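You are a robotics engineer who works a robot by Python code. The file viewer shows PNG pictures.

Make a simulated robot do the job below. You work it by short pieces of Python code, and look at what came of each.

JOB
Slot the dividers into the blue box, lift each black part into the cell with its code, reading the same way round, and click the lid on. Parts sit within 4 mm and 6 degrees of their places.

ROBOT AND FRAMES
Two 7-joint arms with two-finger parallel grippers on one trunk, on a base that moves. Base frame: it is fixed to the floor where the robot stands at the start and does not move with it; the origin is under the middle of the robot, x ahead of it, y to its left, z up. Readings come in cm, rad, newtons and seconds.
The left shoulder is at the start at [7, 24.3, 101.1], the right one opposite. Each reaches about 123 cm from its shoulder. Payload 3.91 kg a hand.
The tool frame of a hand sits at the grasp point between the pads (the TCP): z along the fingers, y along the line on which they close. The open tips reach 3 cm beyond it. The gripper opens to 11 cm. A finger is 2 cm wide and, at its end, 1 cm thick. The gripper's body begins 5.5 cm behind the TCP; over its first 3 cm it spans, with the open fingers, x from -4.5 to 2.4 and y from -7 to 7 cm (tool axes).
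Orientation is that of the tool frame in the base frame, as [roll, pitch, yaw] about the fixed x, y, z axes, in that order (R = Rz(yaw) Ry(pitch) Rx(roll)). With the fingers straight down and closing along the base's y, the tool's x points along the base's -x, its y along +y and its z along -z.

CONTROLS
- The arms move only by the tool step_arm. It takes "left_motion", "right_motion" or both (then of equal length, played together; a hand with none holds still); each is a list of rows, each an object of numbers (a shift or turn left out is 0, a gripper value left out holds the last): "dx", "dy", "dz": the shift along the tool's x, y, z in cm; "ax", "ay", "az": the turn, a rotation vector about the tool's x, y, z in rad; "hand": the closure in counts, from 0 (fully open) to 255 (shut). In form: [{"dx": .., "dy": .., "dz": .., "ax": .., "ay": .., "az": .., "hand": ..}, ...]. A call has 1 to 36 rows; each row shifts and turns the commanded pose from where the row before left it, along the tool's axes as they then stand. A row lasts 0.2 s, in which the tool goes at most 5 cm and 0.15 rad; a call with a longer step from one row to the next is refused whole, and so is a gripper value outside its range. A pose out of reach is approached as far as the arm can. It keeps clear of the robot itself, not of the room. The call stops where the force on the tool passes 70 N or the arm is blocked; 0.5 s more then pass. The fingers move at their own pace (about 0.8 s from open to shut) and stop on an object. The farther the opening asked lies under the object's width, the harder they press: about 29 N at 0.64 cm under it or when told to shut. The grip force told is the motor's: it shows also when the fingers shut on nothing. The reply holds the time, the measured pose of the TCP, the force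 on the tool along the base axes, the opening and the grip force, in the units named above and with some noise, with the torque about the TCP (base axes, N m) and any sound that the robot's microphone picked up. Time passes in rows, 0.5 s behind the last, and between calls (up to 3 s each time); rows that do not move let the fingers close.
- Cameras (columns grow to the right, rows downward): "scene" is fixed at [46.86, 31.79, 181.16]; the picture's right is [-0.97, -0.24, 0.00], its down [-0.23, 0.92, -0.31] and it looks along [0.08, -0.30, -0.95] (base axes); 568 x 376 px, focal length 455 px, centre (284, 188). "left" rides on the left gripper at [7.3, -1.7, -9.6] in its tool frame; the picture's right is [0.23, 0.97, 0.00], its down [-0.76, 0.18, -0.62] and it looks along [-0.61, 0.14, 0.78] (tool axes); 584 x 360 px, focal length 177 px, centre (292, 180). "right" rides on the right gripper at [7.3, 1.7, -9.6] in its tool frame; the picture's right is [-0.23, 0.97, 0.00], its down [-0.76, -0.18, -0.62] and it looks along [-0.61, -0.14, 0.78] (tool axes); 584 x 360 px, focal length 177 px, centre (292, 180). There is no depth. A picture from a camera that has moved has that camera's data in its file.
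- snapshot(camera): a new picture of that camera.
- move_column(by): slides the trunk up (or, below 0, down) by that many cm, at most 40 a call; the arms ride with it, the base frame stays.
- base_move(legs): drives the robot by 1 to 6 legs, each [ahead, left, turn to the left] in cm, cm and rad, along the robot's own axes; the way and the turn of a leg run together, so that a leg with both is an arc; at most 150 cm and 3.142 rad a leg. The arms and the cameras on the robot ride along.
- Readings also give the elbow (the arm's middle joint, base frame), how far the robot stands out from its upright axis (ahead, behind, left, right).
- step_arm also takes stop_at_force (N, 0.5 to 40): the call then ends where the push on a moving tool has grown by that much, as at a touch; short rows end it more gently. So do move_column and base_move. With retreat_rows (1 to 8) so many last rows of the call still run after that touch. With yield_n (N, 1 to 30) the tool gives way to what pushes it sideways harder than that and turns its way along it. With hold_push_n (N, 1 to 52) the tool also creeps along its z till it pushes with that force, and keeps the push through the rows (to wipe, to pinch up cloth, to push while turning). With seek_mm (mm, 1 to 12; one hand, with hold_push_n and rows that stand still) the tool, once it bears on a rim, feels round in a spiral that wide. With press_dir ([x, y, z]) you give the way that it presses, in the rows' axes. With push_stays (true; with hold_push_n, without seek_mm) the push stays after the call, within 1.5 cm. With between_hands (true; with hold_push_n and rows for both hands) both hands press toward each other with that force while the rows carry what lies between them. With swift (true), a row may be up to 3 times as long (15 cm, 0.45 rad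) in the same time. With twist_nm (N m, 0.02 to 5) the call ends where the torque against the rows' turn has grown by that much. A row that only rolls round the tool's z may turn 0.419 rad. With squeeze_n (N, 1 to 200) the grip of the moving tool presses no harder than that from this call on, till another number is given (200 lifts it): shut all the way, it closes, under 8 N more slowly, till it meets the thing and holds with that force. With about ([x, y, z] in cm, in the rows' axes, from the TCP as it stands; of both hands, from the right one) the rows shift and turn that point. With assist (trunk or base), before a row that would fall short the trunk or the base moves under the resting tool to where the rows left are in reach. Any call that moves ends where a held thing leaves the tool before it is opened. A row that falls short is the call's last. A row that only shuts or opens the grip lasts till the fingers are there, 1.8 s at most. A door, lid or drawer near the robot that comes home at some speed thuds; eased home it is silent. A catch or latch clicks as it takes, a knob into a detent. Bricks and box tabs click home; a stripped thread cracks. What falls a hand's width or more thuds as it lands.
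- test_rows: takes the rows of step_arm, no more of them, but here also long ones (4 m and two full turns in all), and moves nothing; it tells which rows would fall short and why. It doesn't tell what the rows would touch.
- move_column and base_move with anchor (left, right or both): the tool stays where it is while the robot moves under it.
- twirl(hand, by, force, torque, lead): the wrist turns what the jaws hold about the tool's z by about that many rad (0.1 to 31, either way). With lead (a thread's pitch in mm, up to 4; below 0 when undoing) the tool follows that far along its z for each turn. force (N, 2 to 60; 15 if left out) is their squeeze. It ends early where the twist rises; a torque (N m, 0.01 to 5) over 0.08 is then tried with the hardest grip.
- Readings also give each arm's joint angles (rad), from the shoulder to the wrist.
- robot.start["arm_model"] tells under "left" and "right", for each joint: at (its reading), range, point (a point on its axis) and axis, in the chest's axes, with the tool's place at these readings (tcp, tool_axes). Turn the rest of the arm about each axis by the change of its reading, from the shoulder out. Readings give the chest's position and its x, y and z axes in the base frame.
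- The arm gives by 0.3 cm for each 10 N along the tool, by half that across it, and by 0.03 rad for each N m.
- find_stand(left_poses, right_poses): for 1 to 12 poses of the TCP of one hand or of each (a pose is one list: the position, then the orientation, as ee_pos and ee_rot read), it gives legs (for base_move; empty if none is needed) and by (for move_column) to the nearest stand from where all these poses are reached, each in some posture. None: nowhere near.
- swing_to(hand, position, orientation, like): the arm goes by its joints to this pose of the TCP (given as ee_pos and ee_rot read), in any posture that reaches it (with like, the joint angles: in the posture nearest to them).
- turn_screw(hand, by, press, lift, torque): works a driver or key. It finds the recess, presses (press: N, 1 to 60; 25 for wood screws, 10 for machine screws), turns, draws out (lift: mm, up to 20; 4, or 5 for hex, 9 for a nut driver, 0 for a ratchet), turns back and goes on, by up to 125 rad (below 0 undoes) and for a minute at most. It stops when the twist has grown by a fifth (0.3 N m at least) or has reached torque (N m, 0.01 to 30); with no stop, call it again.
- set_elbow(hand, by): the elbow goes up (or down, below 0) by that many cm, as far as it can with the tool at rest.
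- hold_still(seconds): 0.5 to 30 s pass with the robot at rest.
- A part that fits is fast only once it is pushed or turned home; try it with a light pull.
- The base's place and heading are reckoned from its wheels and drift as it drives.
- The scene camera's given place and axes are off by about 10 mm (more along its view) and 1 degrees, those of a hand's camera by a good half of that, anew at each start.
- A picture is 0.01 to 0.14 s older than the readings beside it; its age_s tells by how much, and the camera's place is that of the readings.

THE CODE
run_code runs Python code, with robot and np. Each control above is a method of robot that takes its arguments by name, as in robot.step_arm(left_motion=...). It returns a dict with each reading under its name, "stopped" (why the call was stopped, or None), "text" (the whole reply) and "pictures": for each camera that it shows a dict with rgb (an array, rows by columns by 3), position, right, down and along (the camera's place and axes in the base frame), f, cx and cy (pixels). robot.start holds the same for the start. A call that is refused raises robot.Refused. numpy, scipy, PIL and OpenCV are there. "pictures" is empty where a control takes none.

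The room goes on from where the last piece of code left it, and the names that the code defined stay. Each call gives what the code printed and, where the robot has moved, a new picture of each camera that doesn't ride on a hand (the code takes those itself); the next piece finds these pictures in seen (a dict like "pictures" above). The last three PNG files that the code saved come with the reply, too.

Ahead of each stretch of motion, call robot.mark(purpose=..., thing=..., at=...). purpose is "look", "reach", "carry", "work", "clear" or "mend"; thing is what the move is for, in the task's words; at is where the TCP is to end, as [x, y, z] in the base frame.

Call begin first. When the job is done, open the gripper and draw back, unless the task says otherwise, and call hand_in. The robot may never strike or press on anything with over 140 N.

Request:
begin()

```text
The code runs in /workdir/runs/start0.
clock: 0.0
left_ee_pos: [68.39, 42.06, 117.18]
left_ee_rot: [-3.141, -0.002, -3.141]
left_contact_force: [0.0, 0.8, -0.8]
left_torque: [0.01, 0.01, -0.01]
left_opening: 10.99
left_grasp_force: 0.0
left_joint angles: [2.026, 1.079, -1.464, 1.758, 1.895, -2.014, 0.764]
left_elbow: [32.76, 70.06, 114.25]
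right_ee_pos: [79.51, -12.4, 113.0]
right_ee_rot: [3.141, 0.0, 3.141]
right_contact_force: [-0.7, 0.0, -0.4]
right_torque: [-0.01, -0.02, -0.02]
right_opening: 11.0
right_grasp_force: 0.0
right_joint angles: [1.742, 0.564, -1.211, 1.574, -1.417, 2.012, -2.072]
right_elbow: [53.62, -50.11, 110.74]
trunk travel left (down, up): [-45.6, 48.4]
robot x, y, heading: [-0.25, 0.17, -0.004]
stands out: [85.8, 27.0, 79.0, 59.5]
chest position: [0.98, 0.26, 100.97]
chest axes: [[1.0, 0.0, -0.0096], [0.0, 1.0, -0.002], [0.0096, 0.002, 1.0]]
at 0 s; pictures: scene
```

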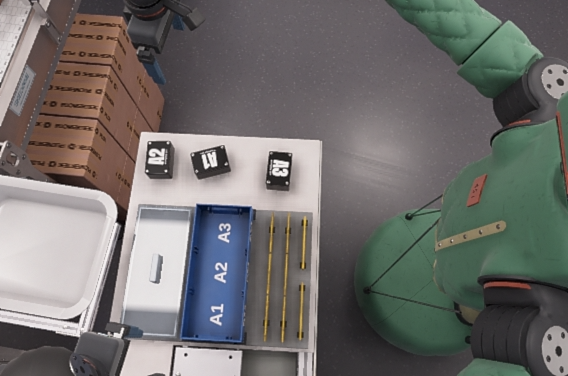

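```python
from PIL import Image
import json
print(robot.start.keys())
print(robot.start['arm_model'])
def save(p,name,scale=1,crop=None):
    im=Image.fromarray(np.asarray(p['rgb']).astype(np.uint8))
    if crop: im=im.crop(crop)
    im=im.resize((int(im.width*scale),int(im.height*scale)),Image.LANCZOS)
    im.save(name)
S0=robot.snapshot(camera='scene')
print(S0.keys())
s0=S0['pictures']['scene']
print({k:v for k,v in s0.items() if k!='rgb'})
save(s0,'s0.png',5,(100,120,340,376))
l0=robot.snapshot(camera='left')['pictures']['left']
r0=robot.snapshot(camera='right')['pictures']['right']
save(l0,'l0.png',2);save(r0,'r0.png',2)
print({k:v for k,v in l0.items() if k!='rgb'})
print({k:v for k,v in r0.items() if k!='rgb'})
```

```text
dict_keys(['stopped', 'text', 'clock', 'left_ee_pos', 'left_ee_rot', 'left_contact_force', 'left_torque', 'left_opening', 'left_grasp_force', 'left_joint angles', 'left_elbow', 'right_ee_pos', 'right_ee_rot', 'right_contact_force', 'right_torque', 'right_opening', 'right_grasp_force', 'right_joint angles', 'right_elbow', 'trunk travel left (down, up)', 'robot x, y, heading', 'stands out', 'chest position', 'chest axes', 'pictures', 'arm_model'])
{'left': {'at': [2.02703, 1.07774, -1.46433, 1.75702, 1.89543, -2.01481, 0.76445], 'range': [[-1.15192, 2.96706], [-0.40143, 2.56563], [-2.56563, 2.56563], [0.03491, 2.51327], [-2.86234, 2.86234], [-2.00713, 2.00713], [-3.00197, 3.00197]], 'point': [[6.03, 15.39, 0.16], [6.03, 24.05, 0.18], [12.89, 38.33, 3.66], [31.62, 69.92, 13.58], [43.95, 62.8, 21.72], [65.81, 41.53, 36.63], [65.91, 41.55, 31.13]], 'axis': [[0.0, -1.0, -0.002], [-0.4492, -0.0018, 0.8934], [-0.4228, -0.8805, -0.2143], [0.5302, -0.0486, -0.8465], [-0.6439, 0.6264, -0.4393], [-0.6919, -0.7218, -0.0151], [-0.0183, -0.0034, 0.9998]], 'slides':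 [False, False, False, False, False, False, False], 'tcp': [66.16, 41.6, 17.63], 'tool_axes': [[-0.9998, -0.0002, -0.0183], [-0.0002, 1.0, 0.0034], [0.0183, 0.0034, -0.9998]]}, 'right': {'at': [1.74254, 0.56426, -1.21108, 1.57341, -1.41703, 2.01289, -2.0724], 'range': [[-1.15192, 2.96706], [-0.40143, 2.56563], [-2.56563, 2.56563], [0.03491, 2.51327], [-2.86234, 2.86234], [-2.00713, 2.00713], [-3.00197, 3.00197]], 'point': [[6.03, -15.79, 0.1], [6.03, -24.45, 0.08], [19.51, -33.13, 2.54], [52.56, -50.46, 9.9], [62.47, -39.8, 17.46], [76.95, -12.93, 32.32], [77.05, -12.92, 26.82]], 'axis': [[0.0, -1.0, -0.002], [0.1804, 0.002, -0.9836], [0.8311, -0.5351, 0.1514], [-0.3541, -0.2992, 0.8861], [0.4267, 0.7914, 0.4377], [-0.8766, 0.4809, -0.015], [0.0185, 0.0025, -0.9998]], 'slides': [False, False, False, False, False, False, False], 'tcp': [77.3, -12.88, 13.32], 'tool_axes': [[-0.9998, 0.0001, -0.0185], [0.0, 1.0, 0.0025], [0.0185, 0.0025, -0.9998]]}}
dict_keys(['stopped', 'text', 'taken', 'pictures'])
{'position': array([ 46.86,  31.79, 181.16]), 'right': array([-0.9702, -0.2423,  0.    ]), 'down': array([-0.2304,  0.9224, -0.3099]), 'along': array([ 0.0751, -0.3007, -0.9508]), 'f': 455.0, 'cx': 284.0, 'cy': 188.0, 'age_s': 0.069}
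{'position': array([ 61.3 ,  40.41, 126.88]), 'right': array([-2.273e-01,  9.738e-01, -8.000e-04]), 'down': array([0.762 , 0.1784, 0.6226]), 'along': array([ 0.6064,  0.1409, -0.7825]), 'f': 177.4, 'cx': 292.0, 'cy': 180.0, 'age_s': 0.017}
{'position': array([ 72.46, -10.72, 122.39]), 'right': array([ 0.2287,  0.9735, -0.0011]), 'down': array([ 0.7609, -0.178 ,  0.624 ]), 'along': array([ 0.6073, -0.1436, -0.7814]), 'f': 177.4, 'cx': 292.0, 'cy': 180.0, 'age_s': 0.022}
at 0 s; pictures: s0.png, l0.png, r0.png
```

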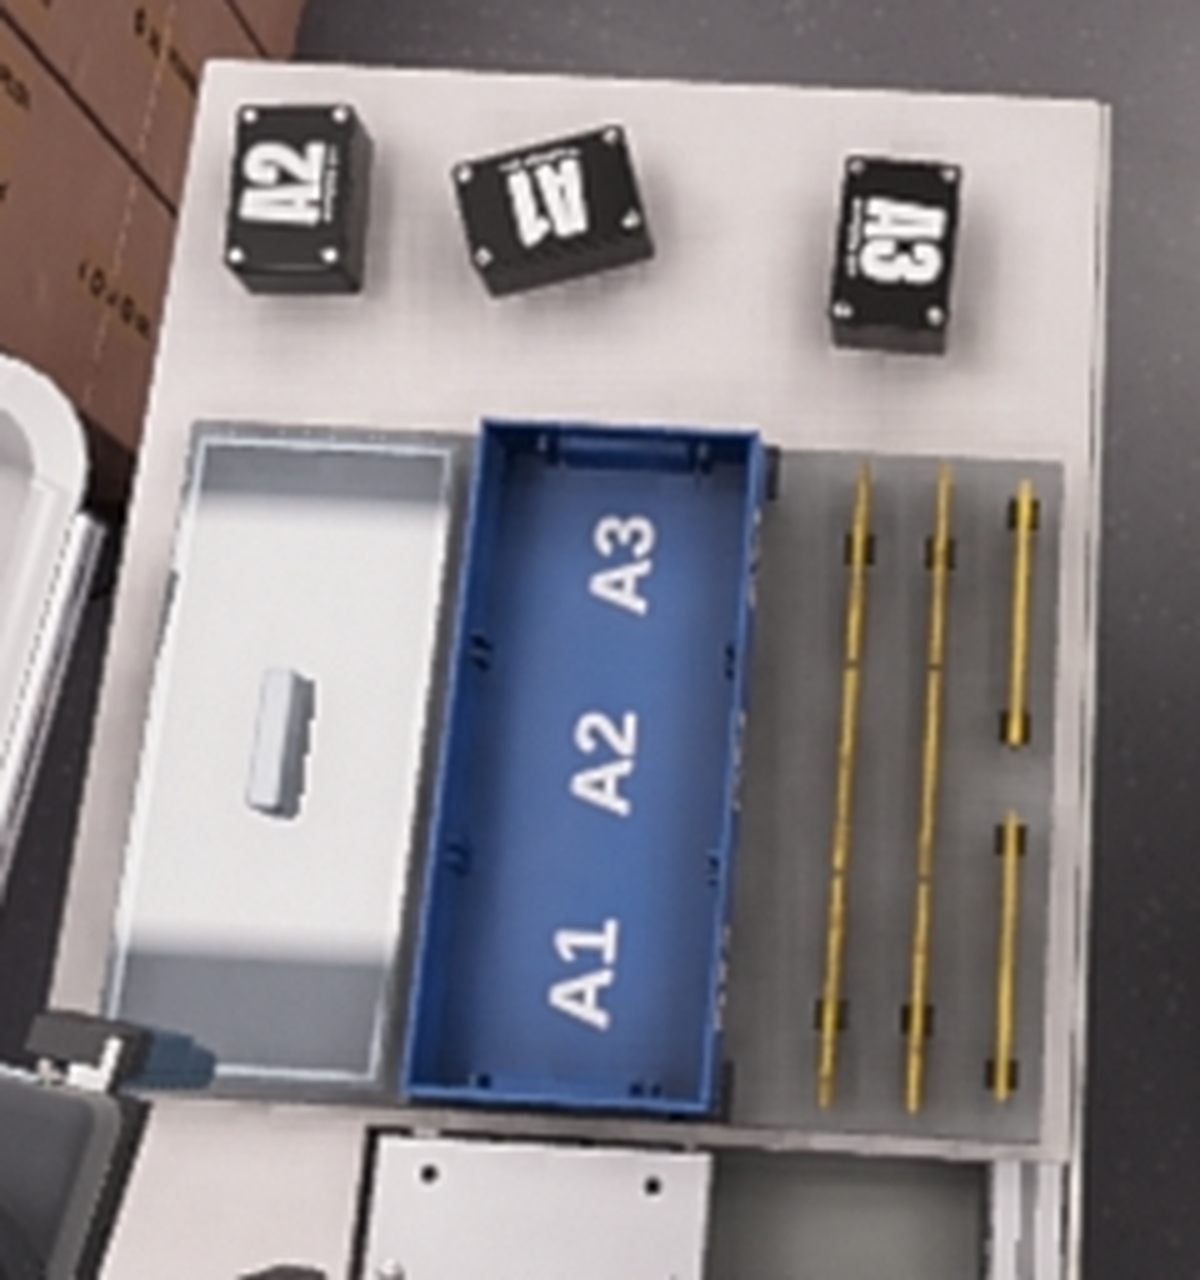

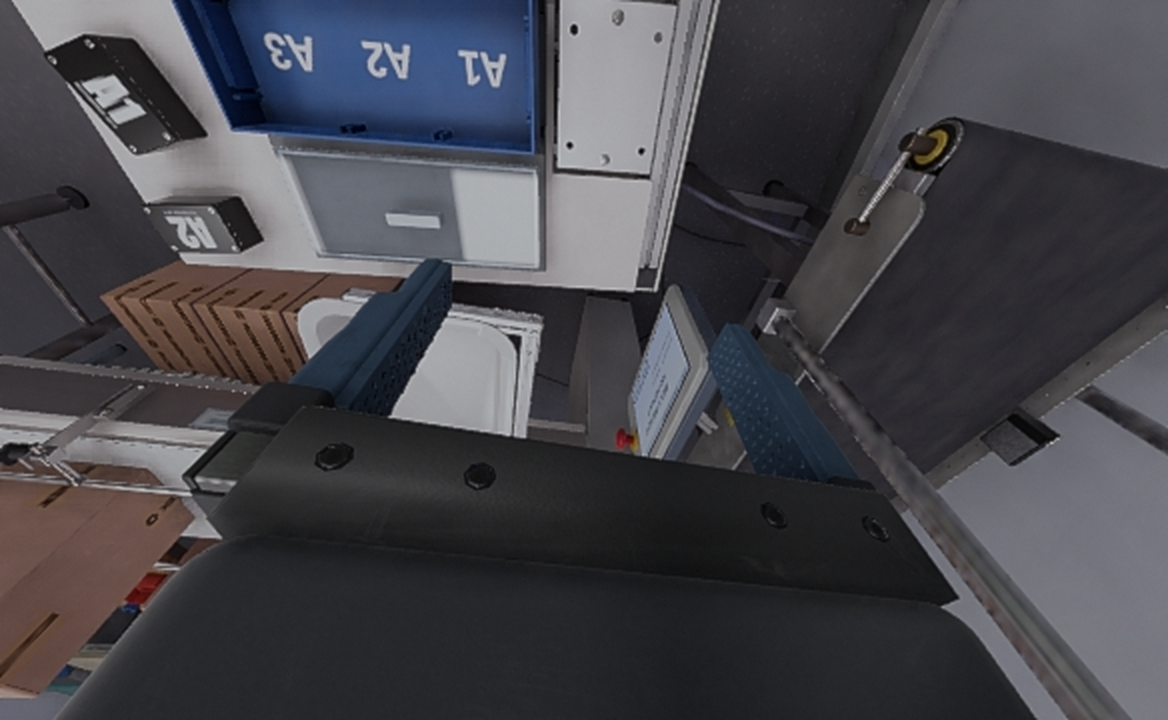

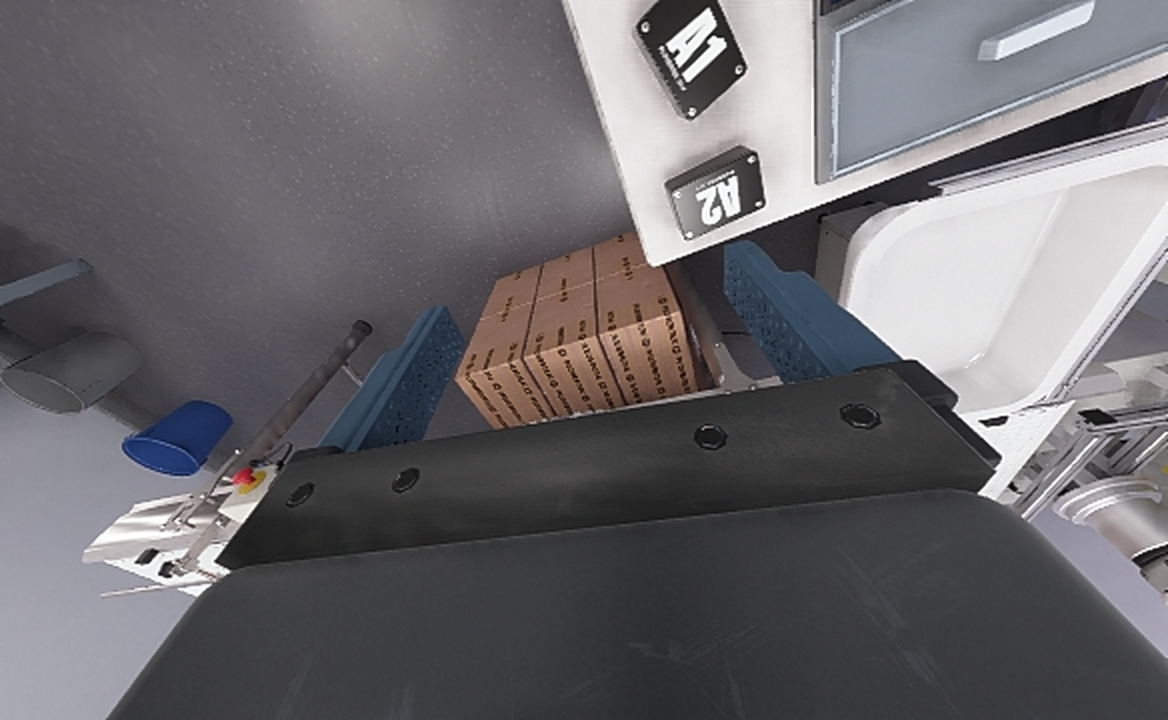

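```python
import cv2
from scipy.spatial.transform import Rotation as Rot
def snap(cam,n=6):
    ps=[robot.snapshot(camera=cam)['pictures'][cam] for i in range(n)]
    p=dict(ps[-1]); p['rgb']=np.mean([np.asarray(q['rgb'],float) for q in ps],0)
    for k in ['position','right','down','along']:
        p[k]=np.mean([q[k] for q in ps],0)
    p['sd']=np.std([q['position'] for q in ps],0)
    p['noise']=np.std([np.asarray(q['rgb'],float) for q in ps],0).mean()
    p['cam']=cam
    return p
from PIL import ImageDraw
def zoom(p,name,crop,scale=8,gamma=1.0,grid=10,marks=None,lines=None):
    a=np.clip(np.asarray(p['rgb'],float)/255,0,1)**gamma*255
    im=Image.fromarray(a.astype(np.uint8)).crop(crop)
    im=im.resize((int(im.width*scale),int(im.height*scale)),Image.BICUBIC)
    d=ImageDraw.Draw(im)
    x0,y0,x1,y1=crop
    if grid:
        for x in range((x0//grid+1)*grid,x1,grid):
            X=(x-x0)*scale; d.line([(X,0),(X,8)],fill=(255,0,0)); d.text((X+2,8),str(x),fill=(255,60,60))
        for y in range((y0//grid+1)*grid,y1,grid):
            Y=(y-y0)*scale; d.line([(0,Y),(8,Y)],fill=(255,0,0)); d.text((10,Y-5),str(y),fill=(255,60,60))
    if marks is not None:
        for m in marks:
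            X=(m[0]-x0)*scale;Y=(m[1]-y0)*scale
            d.line([(X-4,Y),(X+4,Y)],fill=(0,255,0));d.line([(X,Y-4),(X,Y+4)],fill=(0,255,0))
    if lines is not None:
        for a_,b_ in lines:
            d.line([((a_[0]-x0)*scale,(a_[1]-y0)*scale),((b_[0]-x0)*scale,(b_[1]-y0)*scale)],fill=(255,0,255))
    im.save(name)
s0=snap('scene',10);l0=snap('left',10);r0=snap('right',10)
for p in (s0,l0,r0): print(p['sd'],p['noise'],p['position'],p['f'])
print(robot.snapshot(camera='left')['text'])
zoom(s0,'a.png',(170,190,330,355),8,0.7)
zoom(l0,'b.png',(70,0,290,140),6,0.6)
zoom(s0,'c.png',(130,125,310,205),8,0.7)
```

```text
[7.10542736e-15 0.00000000e+00 2.84217094e-14] 0.7061334734918453 [ 46.86  31.79 181.16] 455.0
[0.00000000e+00 7.10542736e-15 2.84217094e-14] 4.668575454285119 [ 61.3   40.41 126.88] 177.4
[1.42108547e-14 0.00000000e+00 1.42108547e-14] 5.620625298835059 [ 72.46 -10.72 122.39] 177.4
taken
at 0 s; pictures: a.png, b.png, c.png
```

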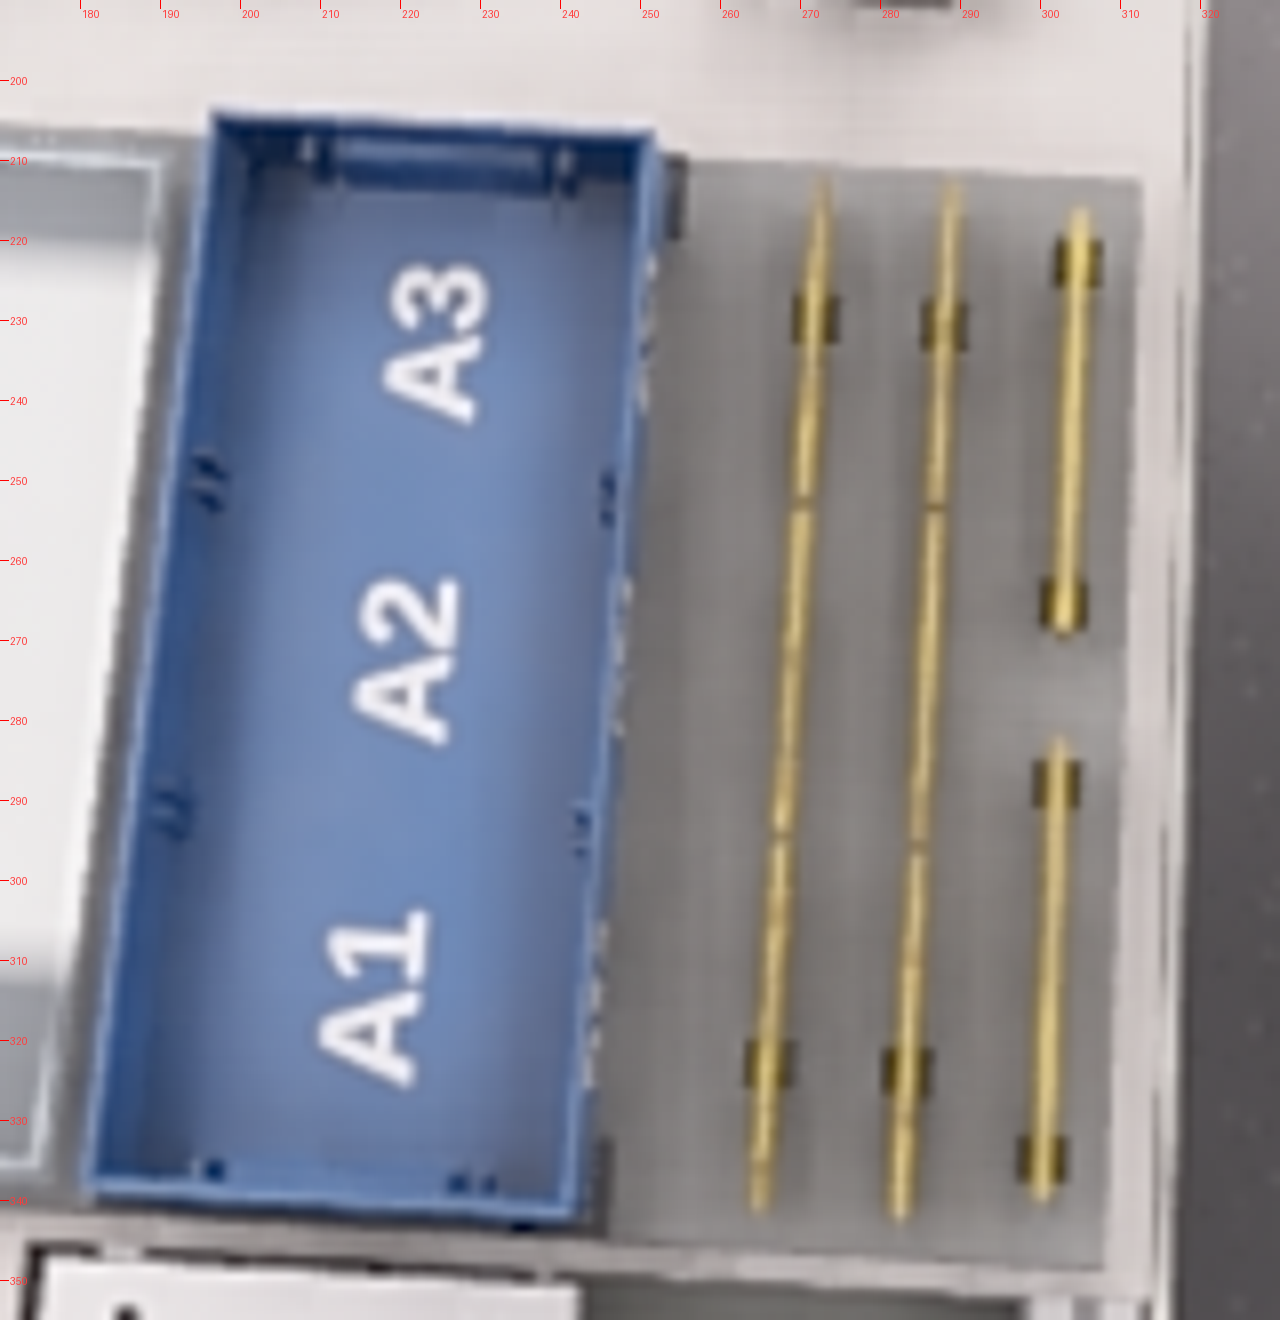

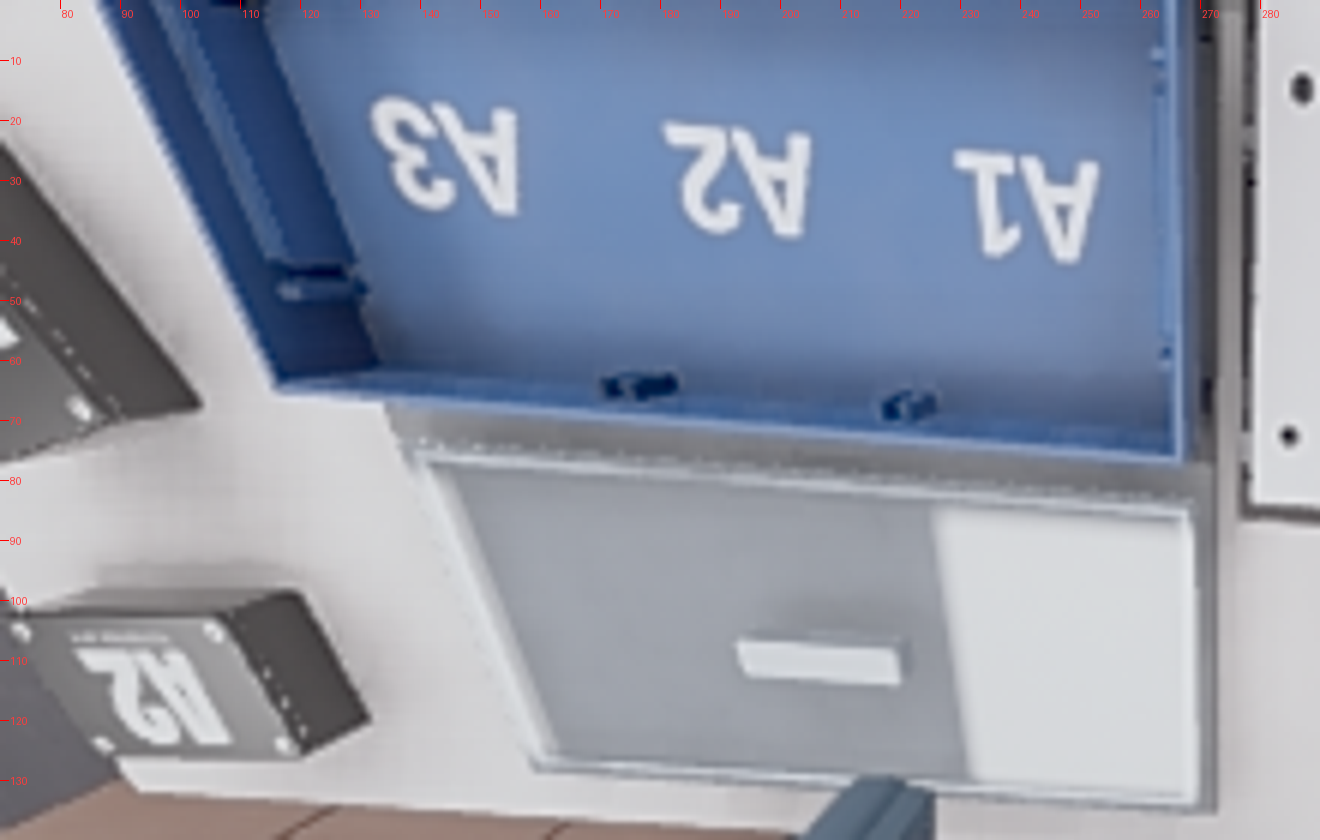

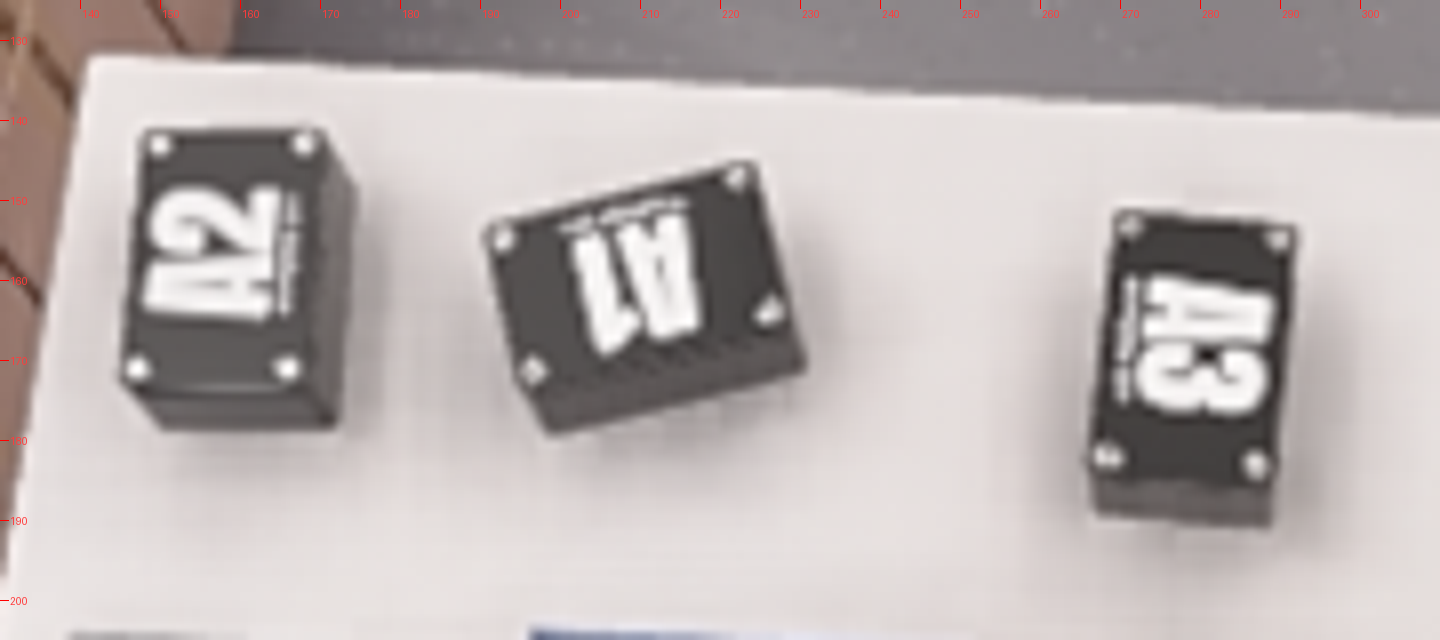

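```python
zoom(r0,'a.png',(300,0,460,140),8,0.8)
zoom(l0,'b.png',(10,0,150,140),8,0.7)
zoom(s0,'c.png',(105,195,205,350),8,1.5)
def ray(p,u,v):
    d=p['along']+p['right']*(u-p['cx'])/p['f']+p['down']*(v-p['cy'])/p['f']
    return np.array(p['position']),d/np.linalg.norm(d)
def tri(obs):
    A=np.zeros((3,3));b=np.zeros(3);rs=[]
    for p,u,v in obs:
        o,d=ray(p,u,v);M=np.eye(3)-np.outer(d,d);A+=M;b+=M@o;rs.append((o,M))
    X=np.linalg.solve(A,b)
    return X,[round(float(np.linalg.norm(M@(X-o))),2) for o,M in rs]
def onz(p,u,v,z):
    o,d=ray(p,u,v);return o+d*(z-o[2])/d[2]
def proj(p,X):
    d=np.asarray(X,float)-p['position'];z=d@p['along']
    return np.stack([p['cx']+p['f']*(d@p['right'])/z,p['cy']+p['f']*(d@p['down'])/z],-1)
np.set_printoptions(precision=3,suppress=True,linewidth=160)
print(tri([(s0,196.5,204),(l0,115.5,65)]))
print(tri([(s0,180.3,339.2),(l0,267.5,77.3)]))
for a,b in zip([(149.8,143), (168,142.8), (147,171), (165.8,171)],[(87.3,124), (73.5,105), (117.5,124), (105.7,105)]):
    print(tri([(s0,*a),(l0,*b)]))
print('table corner',tri([(s0,141,132),(l0,92,131.7),(r0,325,133)]))
```

```text
(array([71.536, 10.625, 89.374]), [0.46, 0.46])
(array([67.58 , 37.13 , 85.674]), [0.82, 0.82])
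(array([85.795, -0.481, 88.385]), [0.21, 0.21])
(array([81.987, -1.602, 88.156]), [0.21, 0.21])
(array([84.303,  5.907, 88.245]), [0.26, 0.26])
(array([80.439,  4.838, 88.037]), [0.28, 0.28])
table corner (array([91.799, -6.358, 81.684]), [1.24, 0.74, 0.72])
at 0 s; pictures: a.png, b.png, c.png
```

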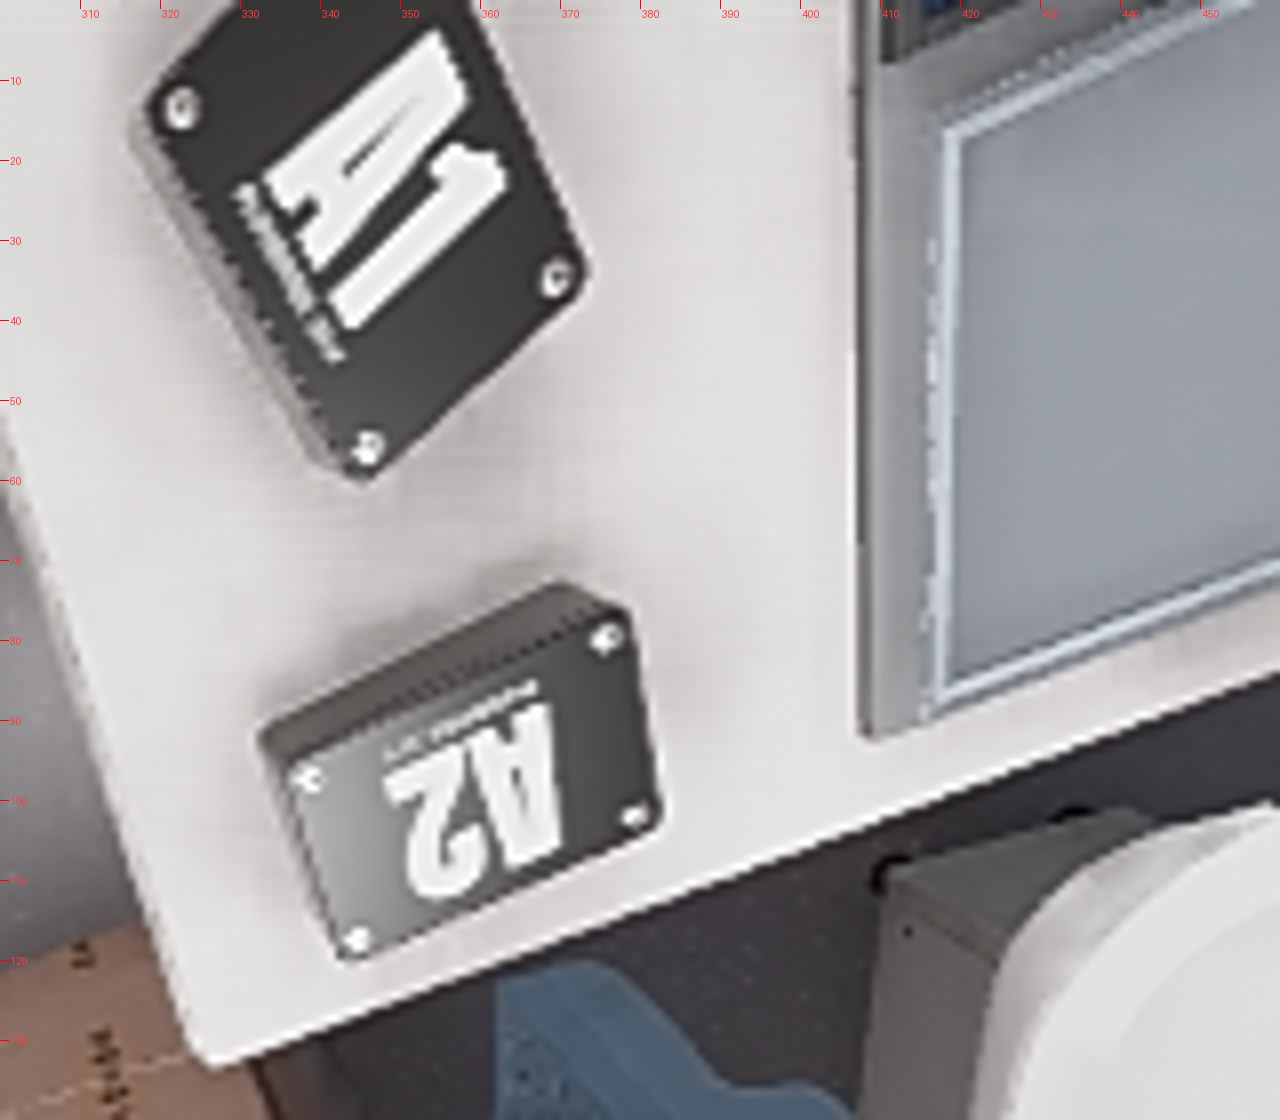

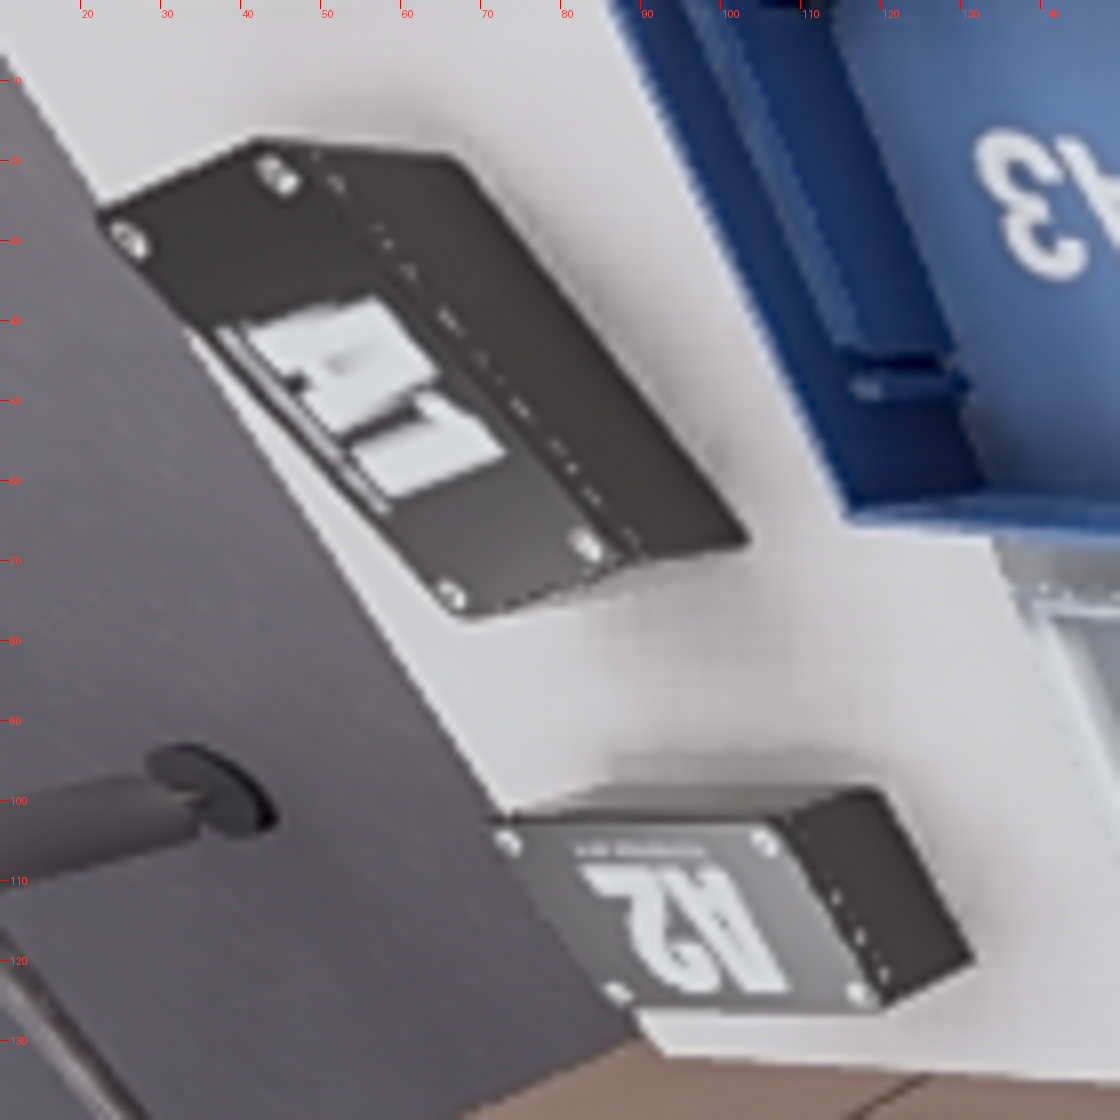

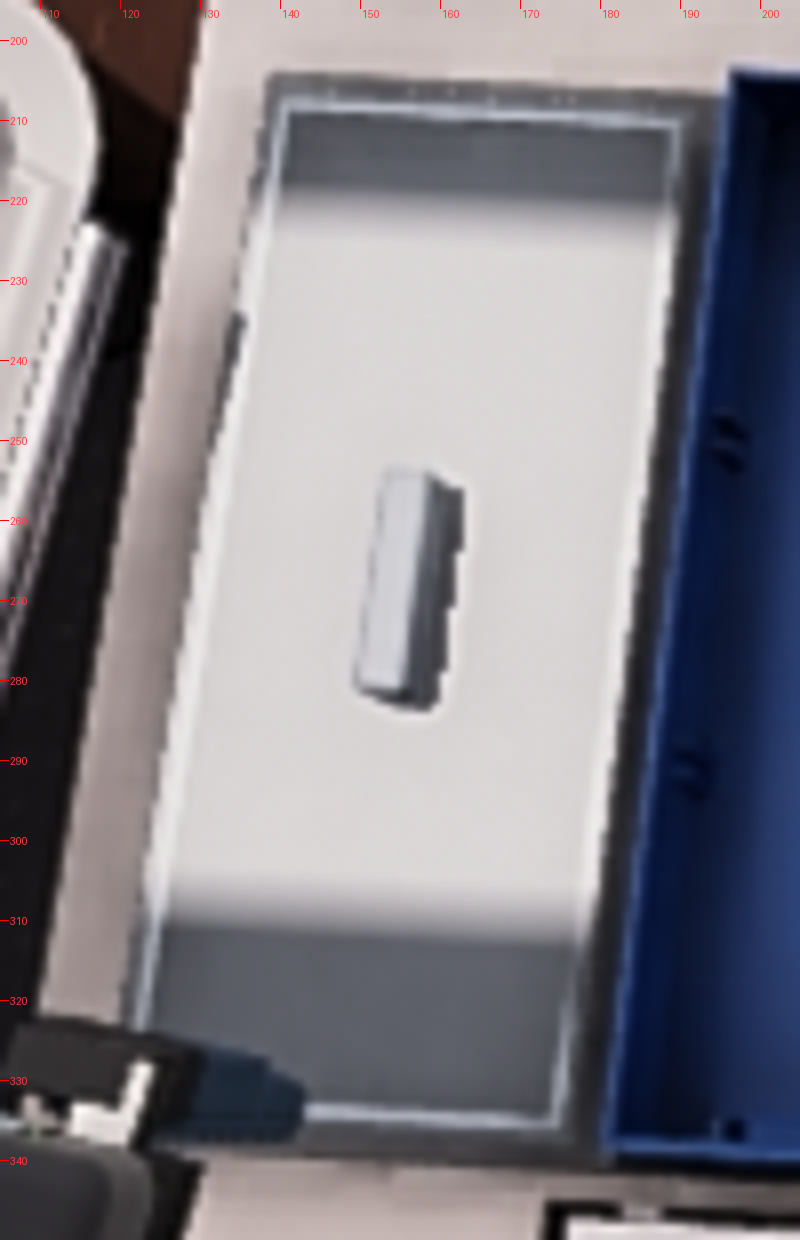

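```python
from scipy.optimize import least_squares
PICS={'s0':s0,'l0':l0,'r0':r0}
OBS={}  # name -> {pic:(u,v)}
def ob(name,**kw): OBS.setdefault(name,{}).update(kw)
ob('A2a',s0=(149.8,143),l0=(87.3,124),r0=(344.6,117.5))
ob('A2b',s0=(168,142.8),l0=(73.5,105),r0=(338.5,97.3))
ob('A2c',s0=(147,171),l0=(117.3,124),r0=(379.2,102))
ob('A2d',s0=(165.8,171),l0=(105.6,105),r0=(375.7,79.7))
ob('A1a',s0=(192.7,154.5),l0=(66.3,74.5),r0=(346,55.8))
ob('A1b',s0=(222,147),l0=(26,30),r0=(322.7,13.5))
ob('A1c',s0=(196.3,171.3),l0=(83.3,68),r0=(369.4,34.7))
ob('A1d',s0=(226,164),l0=(44.7,21.8))
ob('lidF3',s0=(140,208),r0=(417.5,87),l0=(160.5,126.3))
ob('lidN3',s0=(189.5,210.5),r0=(419,16.7),l0=(141.5,76.3))
ob('lidN1',s0=(174.5,335.3),l0=(268,85.5))
ob('boxF3',s0=(196.5,204),l0=(115.5,65))
ob('boxF1',s0=(180.3,339.2),l0=(267.5,77.3))
ob('h1',s0=(185.7,354.6),l0=(284.8,72.5))
ob('h2',s0=(230.6,357),l0=(287,14.5))
ob('tab',s0=(141,132),l0=(92.5,131.7),r0=(325.5,133.5))
ZG=[['A2a','A2b','A2c','A2d','A1a','A1b','A1c','A1d'],['lidF3','lidN3','lidN1'],['boxF3','boxF1'],['h1','h2']]
CAMS=['scene','left','right']
CAL={c:np.zeros(6) for c in CAMS}
def cor(p,e=None):
    if e is None: e=CAL[p['cam']]
    Rm=np.stack([p['right'],p['down'],p['along']],1)
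    q=dict(p); q['position']=p['position']+Rm@e[:3]
    R2=Rm@Rot.from_rotvec(e[3:]).as_matrix()
    q['right'],q['down'],q['along']=R2.T
    return q
SIG={'scene':np.array([.7,.7,1.2,.012,.012,.012]),'left':np.array([.35,.35,.5,.007,.007,.007]),'right':np.array([.35,.35,.5,.007,.007,.007])}
def BA():
    names=list(OBS)
    X0=[tri([(PICS[k],*uv) for k,uv in OBS[n].items()])[0] for n in names]
    def res(x):
        E={c:x[6*i:6*i+6] for i,c in enumerate(CAMS)};P=dict(zip(names,x[18:].reshape(-1,3)))
        C={k:cor(p,E[p['cam']]) for k,p in PICS.items()}
        r=[E[c]/SIG[c] for c in CAMS]
        for n in names:
            for k,uv in OBS[n].items(): r.append((proj(C[k],P[n])-uv)/0.3)
        for g in ZG:
            z=np.array([P[n][2] for n in g]); r.append((z-z.mean())/0.02)
        return np.concatenate(r)
    s=least_squares(res,np.r_[np.zeros(18),np.ravel(X0)],loss='soft_l1')
    for i,c in enumerate(CAMS): CAL[c]=s.x[6*i:6*i+6]
    sd=np.sqrt(np.diag(np.linalg.inv(s.jac.T@s.jac)))
    print(s.cost,CAL)
    for i,n in enumerate(names): print(n,s.x[18+3*i:21+3*i],sd[18+3*i:21+3*i])
    return dict(zip(names,s.x[18:].reshape(-1,3)))
P=BA()
```

```text
15.027112699929416 {'scene': array([-0.342, -0.022, -2.015,  0.002,  0.002,  0.031]), 'left': array([-0.091, -0.233, -0.033, -0.003,  0.007,  0.002]), 'right': array([ 0.1  ,  0.052,  0.023, -0.004,  0.001,  0.   ])}
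A2a [87.693 -2.948 85.428] [0.486 0.391 0.644]
A2b [83.483 -3.894 85.427] [0.452 0.392 0.644]
A2c [86.159  3.87  85.426] [0.466 0.353 0.644]
A2d [81.944  2.953 85.427] [0.434 0.35  0.643]
A1a [77.049 -2.233 85.432] [0.407 0.373 0.644]
A1b [70.844 -5.473 85.432] [0.384 0.392 0.644]
A1c [75.062  1.568 85.43 ] [0.394 0.35  0.643]
A1d [68.819 -1.617 85.431] [0.374 0.369 0.644]
lidF3 [85.888 12.108 82.824] [0.476 0.341 0.69 ]
lidN3 [74.776 10.339 82.813] [0.4  0.33 0.69]
lidN1 [70.343 37.165 82.818] [0.38  0.418 0.69 ]
boxF3 [72.387  9.615 87.614] [0.37  0.334 0.607]
boxF1 [67.916 37.313 87.615] [0.364 0.401 0.608]
h1 [67.254 40.38  81.34 ] [0.383 0.439 0.784]
h2 [57.937 38.839 81.339] [0.378 0.423 0.784]
tab [92.355 -6.825 81.341] [0.554 0.438 0.737]
at 0 s; pictures: none, as the robot has not moved
```

```python
sc=cor(s0)
pts={'F3':(196.5,204,87.6),'N3':(251.7,206.5,87.6),'F1':(180.3,339.2,87.6),'N1':(242,342.5,87.6),
'L1a':(273.2,212,86),'L1b':(265,341.5,86),'L2a':(289,212.3,86),'L2b':(282.5,342.5,86),
'L1n3':(270.3,252.8,86),'L1n1':(267.7,294.3,86),'L2n3':(286.8,253.4,86),'L2n1':(284.7,295.6,86),
'S1a':(305,216,86),'S1b':(302.8,269.5,86),'S2a':(302.3,282.3,86),'S2b':(300.2,340,86),
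'hL1a':(272,229.8,83),'hL1b':(266,323,83),'hL2a':(288,230.5,83),'hL2b':(283.3,324,83),
'hS1a':(304.7,223,83),'hS1b':(303,265.6,83),'hS2a':(302,288,83),'hS2b':(300.3,335,83),
'g3F':(209.5,210,85),'g3N':(240,211,85),'g1F':(195,336,85),'g1N':(229.2,338,85),
'gF3':(196,250.3,85),'gF1':(191.3,291.5,85),'gN3':(246,252.5,85),'gN1':(242.5,294.5,85),
'tA3':(224.5,233,82),'tA2':(221,272.5,82),'tA1':(216.5,314.5,82)}
W={k:onz(sc,*v) for k,v in pts.items()}
c=(W['F3']+W['N3']+W['F1']+W['N1'])/4
ev=(W['F1']+W['N1']-W['F3']-W['N3']);ev/=np.linalg.norm(ev);eu=np.array([ev[1],-ev[0],0])
print(c,eu,np.arctan2(eu[1],eu[0]))
for k,v in W.items(): print(k,v,round((v-c)@eu,2),round((v-c)@ev,2))
```

```text
[64.086 22.472 87.6  ] [0.987 0.163 0.   ] 0.16324230033867665
F3 [72.341  9.6   87.6  ] 6.05 -14.04
N3 [60.4    7.612 87.6  ] -6.05 -14.06
F1 [67.895 37.345 87.6  ] 6.17 14.06
N1 [55.71  35.333 87.6  ] -6.17 14.05
L1a [55.685  7.423 86.   ] -10.74 -13.48
L1b [51.353 34.206 86.   ] -10.66 13.65
L2a [52.26   6.756 86.   ] -14.22 -13.59
L2b [47.853 33.641 86.   ] -14.2 13.66
L1n3 [54.303 16.39  86.   ] -10.64 -4.41
L1n1 [52.904 24.994 86.   ] -10.62 4.31
L2n3 [50.815 15.769 86.   ] -14.18 -4.46
L2n1 [49.381 24.502 86.   ] -14.18 4.39
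S1a [48.643  6.838 86.   ] -17.78 -12.92
S1b [46.776 18.407 86.   ] -17.74 -1.2
S2a [46.344 21.05  86.   ] -17.74 1.48
S2b [44.456 32.412 86.   ] -17.75 13.0
hL1a [55.306 10.744 83.   ] -10.57 -10.15
hL1b [52.113 30.611 83.   ] -10.49 9.98
hL2a [51.757 10.143 83.   ] -14.17 -10.16
hL2b [48.502 30.033 83.   ] -14.15 9.99
hS1a [48.435  7.659 83.   ] -17.85 -12.07
hS1b [46.895 17.131 83.   ] -17.83 -2.48
hS2a [46.143 21.899 83.   ] -17.8 2.35
hS2b [44.556 31.434 83.   ] -17.81 12.02
g3F [69.804  9.712 85.   ] 3.57 -13.52
g3N [63.075  8.5   85.   ] -3.27 -13.62
g1F [65.684 36.236 85.   ] 3.81 13.32
g1N [58.721 35.121 85.   ] -3.24 13.35
gF3 [70.295 19.104 85.   ] 5.58 -4.33
gF1 [68.885 27.776 85.   ] 5.6 4.45
gN3 [59.546 17.274 85.   ] -5.32 -4.39
gN1 [58.149 26.083 85.   ] -5.27 4.53
tA3 [65.754 13.52  82.   ] 0.19 -9.1
tA2 [64.267 22.287 82.   ] 0.15 -0.21
tA1 [62.935 31.142 82.   ] 0.27 8.74
at 0 s; pictures: none, as the robot has not moved
```

```python
def Rdown(th): return Rot.from_euler('z',th).as_matrix()@np.diag([-1.,1,-1])
def theta(R): return np.arctan2(-R[0,1],R[1,1])
def meas(r,h='left'): return np.array(r[h+'_ee_pos'],float),Rot.from_euler('xyz',r[h+'_ee_rot']).as_matrix()
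LAST=robot.start
CMD={h:meas(robot.start,h) for h in ('left','right')}
def cnt(w): return int(round(255*(1-w/11.)))
def rows_from(poses,start,hands=None):
    p,R=start;rows=[]
    for i,(q,Q) in enumerate(poses):
        d=R.T@(q-p);a=Rot.from_matrix(R.T@Q).as_rotvec()
        row=dict(dx=float(d[0]),dy=float(d[1]),dz=float(d[2]),ax=float(a[0]),ay=float(a[1]),az=float(a[2]))
        if hands is not None and hands[i] is not None: row['hand']=int(hands[i])
        rows.append(row);p,R=q,Q
    return rows
def plan(wps,h='left',v=3.5,w=0.135,rnd=3.0,start=None,th0=None):
    # wps: list of (x,y,z,theta); corners are rounded, speed eased
    p,R=start if start is not None else CMD[h]
    t0=theta(R)
    ref=wps[0][3] if th0 is None else th0
    t0+=2*np.pi*np.round((ref-t0)/(2*np.pi))
    tilt=Rot.from_matrix(R@Rdown(t0).T).as_rotvec()
    K=[np.r_[p,t0]]+[np.array(x,float) for x in wps]
    D=[K[0]]
    for i in range(1,len(K)-1):
        a,b,c_=K[i-1],K[i],K[i+1]
        la=np.linalg.norm((b-a)[:3]);lc=np.linalg.norm((c_-b)[:3])
        A=b+(a-b)*min(.5,rnd/max(la,1e-6));C=b+(c_-b)*min(.5,rnd/max(lc,1e-6))
        for t in np.linspace(0,1,12): D.append((1-t)**2*A+2*t*(1-t)*b+t*t*C)
    D.append(K[-1]);D=np.array(D)
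    dd=np.diff(D,axis=0);s=np.r_[0,np.cumsum(np.maximum(np.linalg.norm(dd[:,:3],axis=1)/v,abs(dd[:,3])/w)+1e-9)]
    n=int(np.ceil(s[-1]+1.4)) if s[-1]>1 else (2 if s[-1]>.3 else 1)
    wt=np.array([min(1,(i+1)*.42,(n-i)*.42) for i in range(n)])
    while n>2 and s[-1]*wt.max()/wt.sum()>1.02:
        n+=1;wt=np.array([min(1,(i+1)*.42,(n-i)*.42) for i in range(n)])
    ss=np.cumsum(wt)/wt.sum()
    out=[]
    for f in ss:
        x=np.array([np.interp(f*s[-1],s,D[:,k]) for k in range(4)])
        out.append((x[:3],Rot.from_rotvec(tilt*(1-f)).as_matrix()@Rdown(x[3])))
    return out
def rep(r,h='left'):
    p,R=meas(r,h)
    print('t',r['clock'],'stopped',r['stopped'],'pos',p,'th %.4f'%theta(R),'zaxis',R[:,2],'F',r[h+'_contact_force'],'T',r[h+'_torque'],'open',r[h+'_opening'],'grip',r[h+'_grasp_force'])
    print('  joints',r[h+'_joint angles'],'chest',r['chest position'],'cmd',CMD[h][0],'%.4f'%theta(CMD[h][1]))
    ex=[k for k in r if k not in robot.start]
    for k in ex: print('  ',k,':',r[k])
def run(poses,h='left',hand=None,hold=0,**kw):
    global LAST
    poses=list(poses)+[poses[-1]]*hold
    hands=hand if isinstance(hand,list) else [hand]*len(poses)
    hands=hands+[None]*(len(poses)-len(hands))
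    r=robot.step_arm(**{h+'_motion':rows_from(poses,CMD[h],hands)},**kw)
    CMD[h]=meas(r,h) if r['stopped'] else poses[-1]
    LAST=r;rep(r,h);return r
def test(poses,h='left'):
    print(robot.test_rows(**{h+'_motion':rows_from(poses,CMD[h])})['text'])
YAW=0.163;TH=YAW-np.pi/2
test([(np.array(x[:3],float),Rdown(x[3])) for x in [(63,33,107,-1.0),(53.6,20.8,96,TH),(53.6,20.8,87,TH),(53.6,20.8,96,TH),(67.5,23,96,TH),(67.5,23,87,TH),(67.5,23,96,TH),(47.7,12.5,96,TH),(47.7,12.5,87,TH),(45.4,26.7,87,TH),(64,18,96,YAW),(64,18,87,YAW),(85,0,96,TH),(85,0,86,TH),(73,-2,96,0.48),(73,-2,86,.48),(57,-4,96,TH+2.9),(57,-4,86,TH+np.pi)]])
```

```text
left hand would fall short: row 10 (row 10: joint 4 at its end (1 is at the shoulder); short by 3.7 cm and 0.0 rad; another posture of the arm reaches the last pose; with assist the robot looks for a place from which the rows are in reach)
at 0 s; pictures: scene
```

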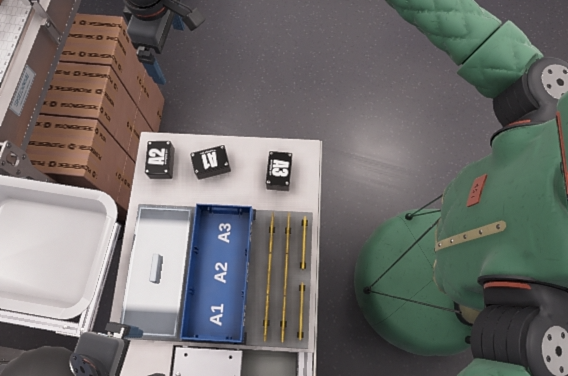

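```python
T2=TH+np.pi
def tw(l,h): test([(np.array(x[:3],float),Rdown(x[3])) for x in l],h)
tw([(66,4,104,0.9),(53.6,20.8,96,T2),(53.6,20.8,87,T2),(53.6,20.8,96,T2),(67.5,23,96,T2),(67.5,23,87,T2),(67.5,23,96,T2),(47.7,12.5,96,T2),(47.7,12.5,87,T2),(45.4,26.7,87,T2),(64,18,96,YAW),(64,18,87,YAW),(63.4,26.8,96,YAW),(62.7,31.2,97,TH)],'right')
tw([(66,4,104,-0.7),(47.7,12.5,96,TH),(47.7,12.5,87,TH),(45.4,26.7,87,TH),(64,18,96,YAW),(64,18,87,YAW),(63.4,26.8,96,YAW),(62.7,31.2,97,TH),(85,0,96,TH),(85,0,86,TH),(73,-2,96,0.48),(73,-2,86,.48),(64,18,96,-2),(57,-4,96,TH-np.pi),(57,-4,86,TH-np.pi),(64,18,96,-2),(78,25,86,TH)],'right')
```

```text
right hand would fall short: row 2, 3, 4, 5, 6, 7, 8 (row 2: joint 6, 7 at its end (1 is at the shoulder); short by 1.2 cm and 0.052 rad; another posture of the arm reaches the last pose; with assist the robot looks for a place from which the rows are in reach)
every row is in reach
at 0 s; pictures: scene
```

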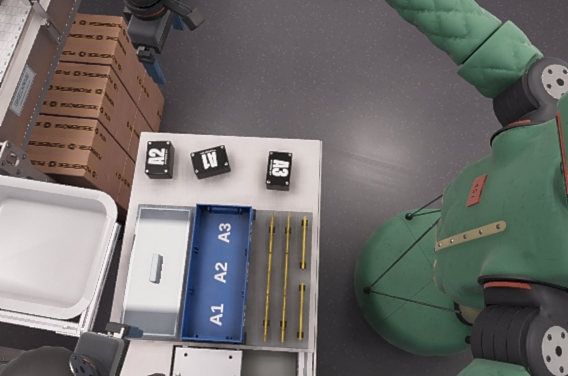

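```python
robot.mark(purpose='reach',thing='first long divider',at=[53.6,20.8,87])
r=run(plan([(62.5,33.5,106,-1.05)]),hand=cnt(2.4))
l1=snap('left',10);l1['ee']=meas(r)
print(l1['position'],l1['right'],l1['along'])
zoom(l1,'a.png',(0,0,584,360),2.5,0.7,grid=50)
print(r['text'])
```

```text
t 3.2 stopped None pos [ 62.49  33.42 106.37] th -1.0506 zaxis [ 0.002  0.004 -1.   ] F [-0.3, -0.5, 0.1] T [0.01, -0.02, -0.02] open 2.37 grip 0.1
  joints [1.99, 1.115, -1.56, 2.053, 1.908, -1.82, -0.073] chest [0.98, 0.22, 101.14] cmd [ 62.5  33.5 106. ] -1.0500
   left joints allow a turn about the tool's z of : [2.967, -3.142]
[ 57.58  38.9  115.77] [0.733 0.68  0.003] [ 0.425 -0.454 -0.783]
clock: 3.2
left_ee_pos: [62.49, 33.42, 106.37]
left_ee_rot: [3.138, -0.002, 2.091]
left_contact_force: [-0.3, -0.5, 0.1]
left_torque: [0.01, -0.02, -0.02]
left_opening: 2.37
left_grasp_force: 0.1
left_joint angles: [1.99, 1.115, -1.56, 2.053, 1.908, -1.82, -0.073]
left_elbow: [31.78, 71.19, 112.32]
right_ee_pos: [79.47, -12.4, 113.0]
right_ee_rot: [3.141, -0.002, 3.141]
right_contact_force: [0.3, -0.5, 0.7]
right_torque: [0.0, 0.01, 0.0]
right_opening: 11.0
right_grasp_force: 0.0
right_joint angles: [1.742, 0.564, -1.211, 1.574, -1.417, 2.014, -2.072]
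right_elbow: [53.41, -50.22, 110.64]
left joints allow a turn about the tool's z of: [2.967, -3.142]
trunk travel left (down, up): [-45.6, 48.4]
robot x, y, heading: [-0.25, 0.17, -0.004]
stands out: [85.8, 27.0, 79.7, 59.5]
chest position: [0.98, 0.22, 101.14]
chest axes: [[1.0, 0.0, -0.0093], [0.0, 1.0, -0.0017], [0.0093, 0.0017, 1.0]]
at 3 s; pictures: scene, a.png
```

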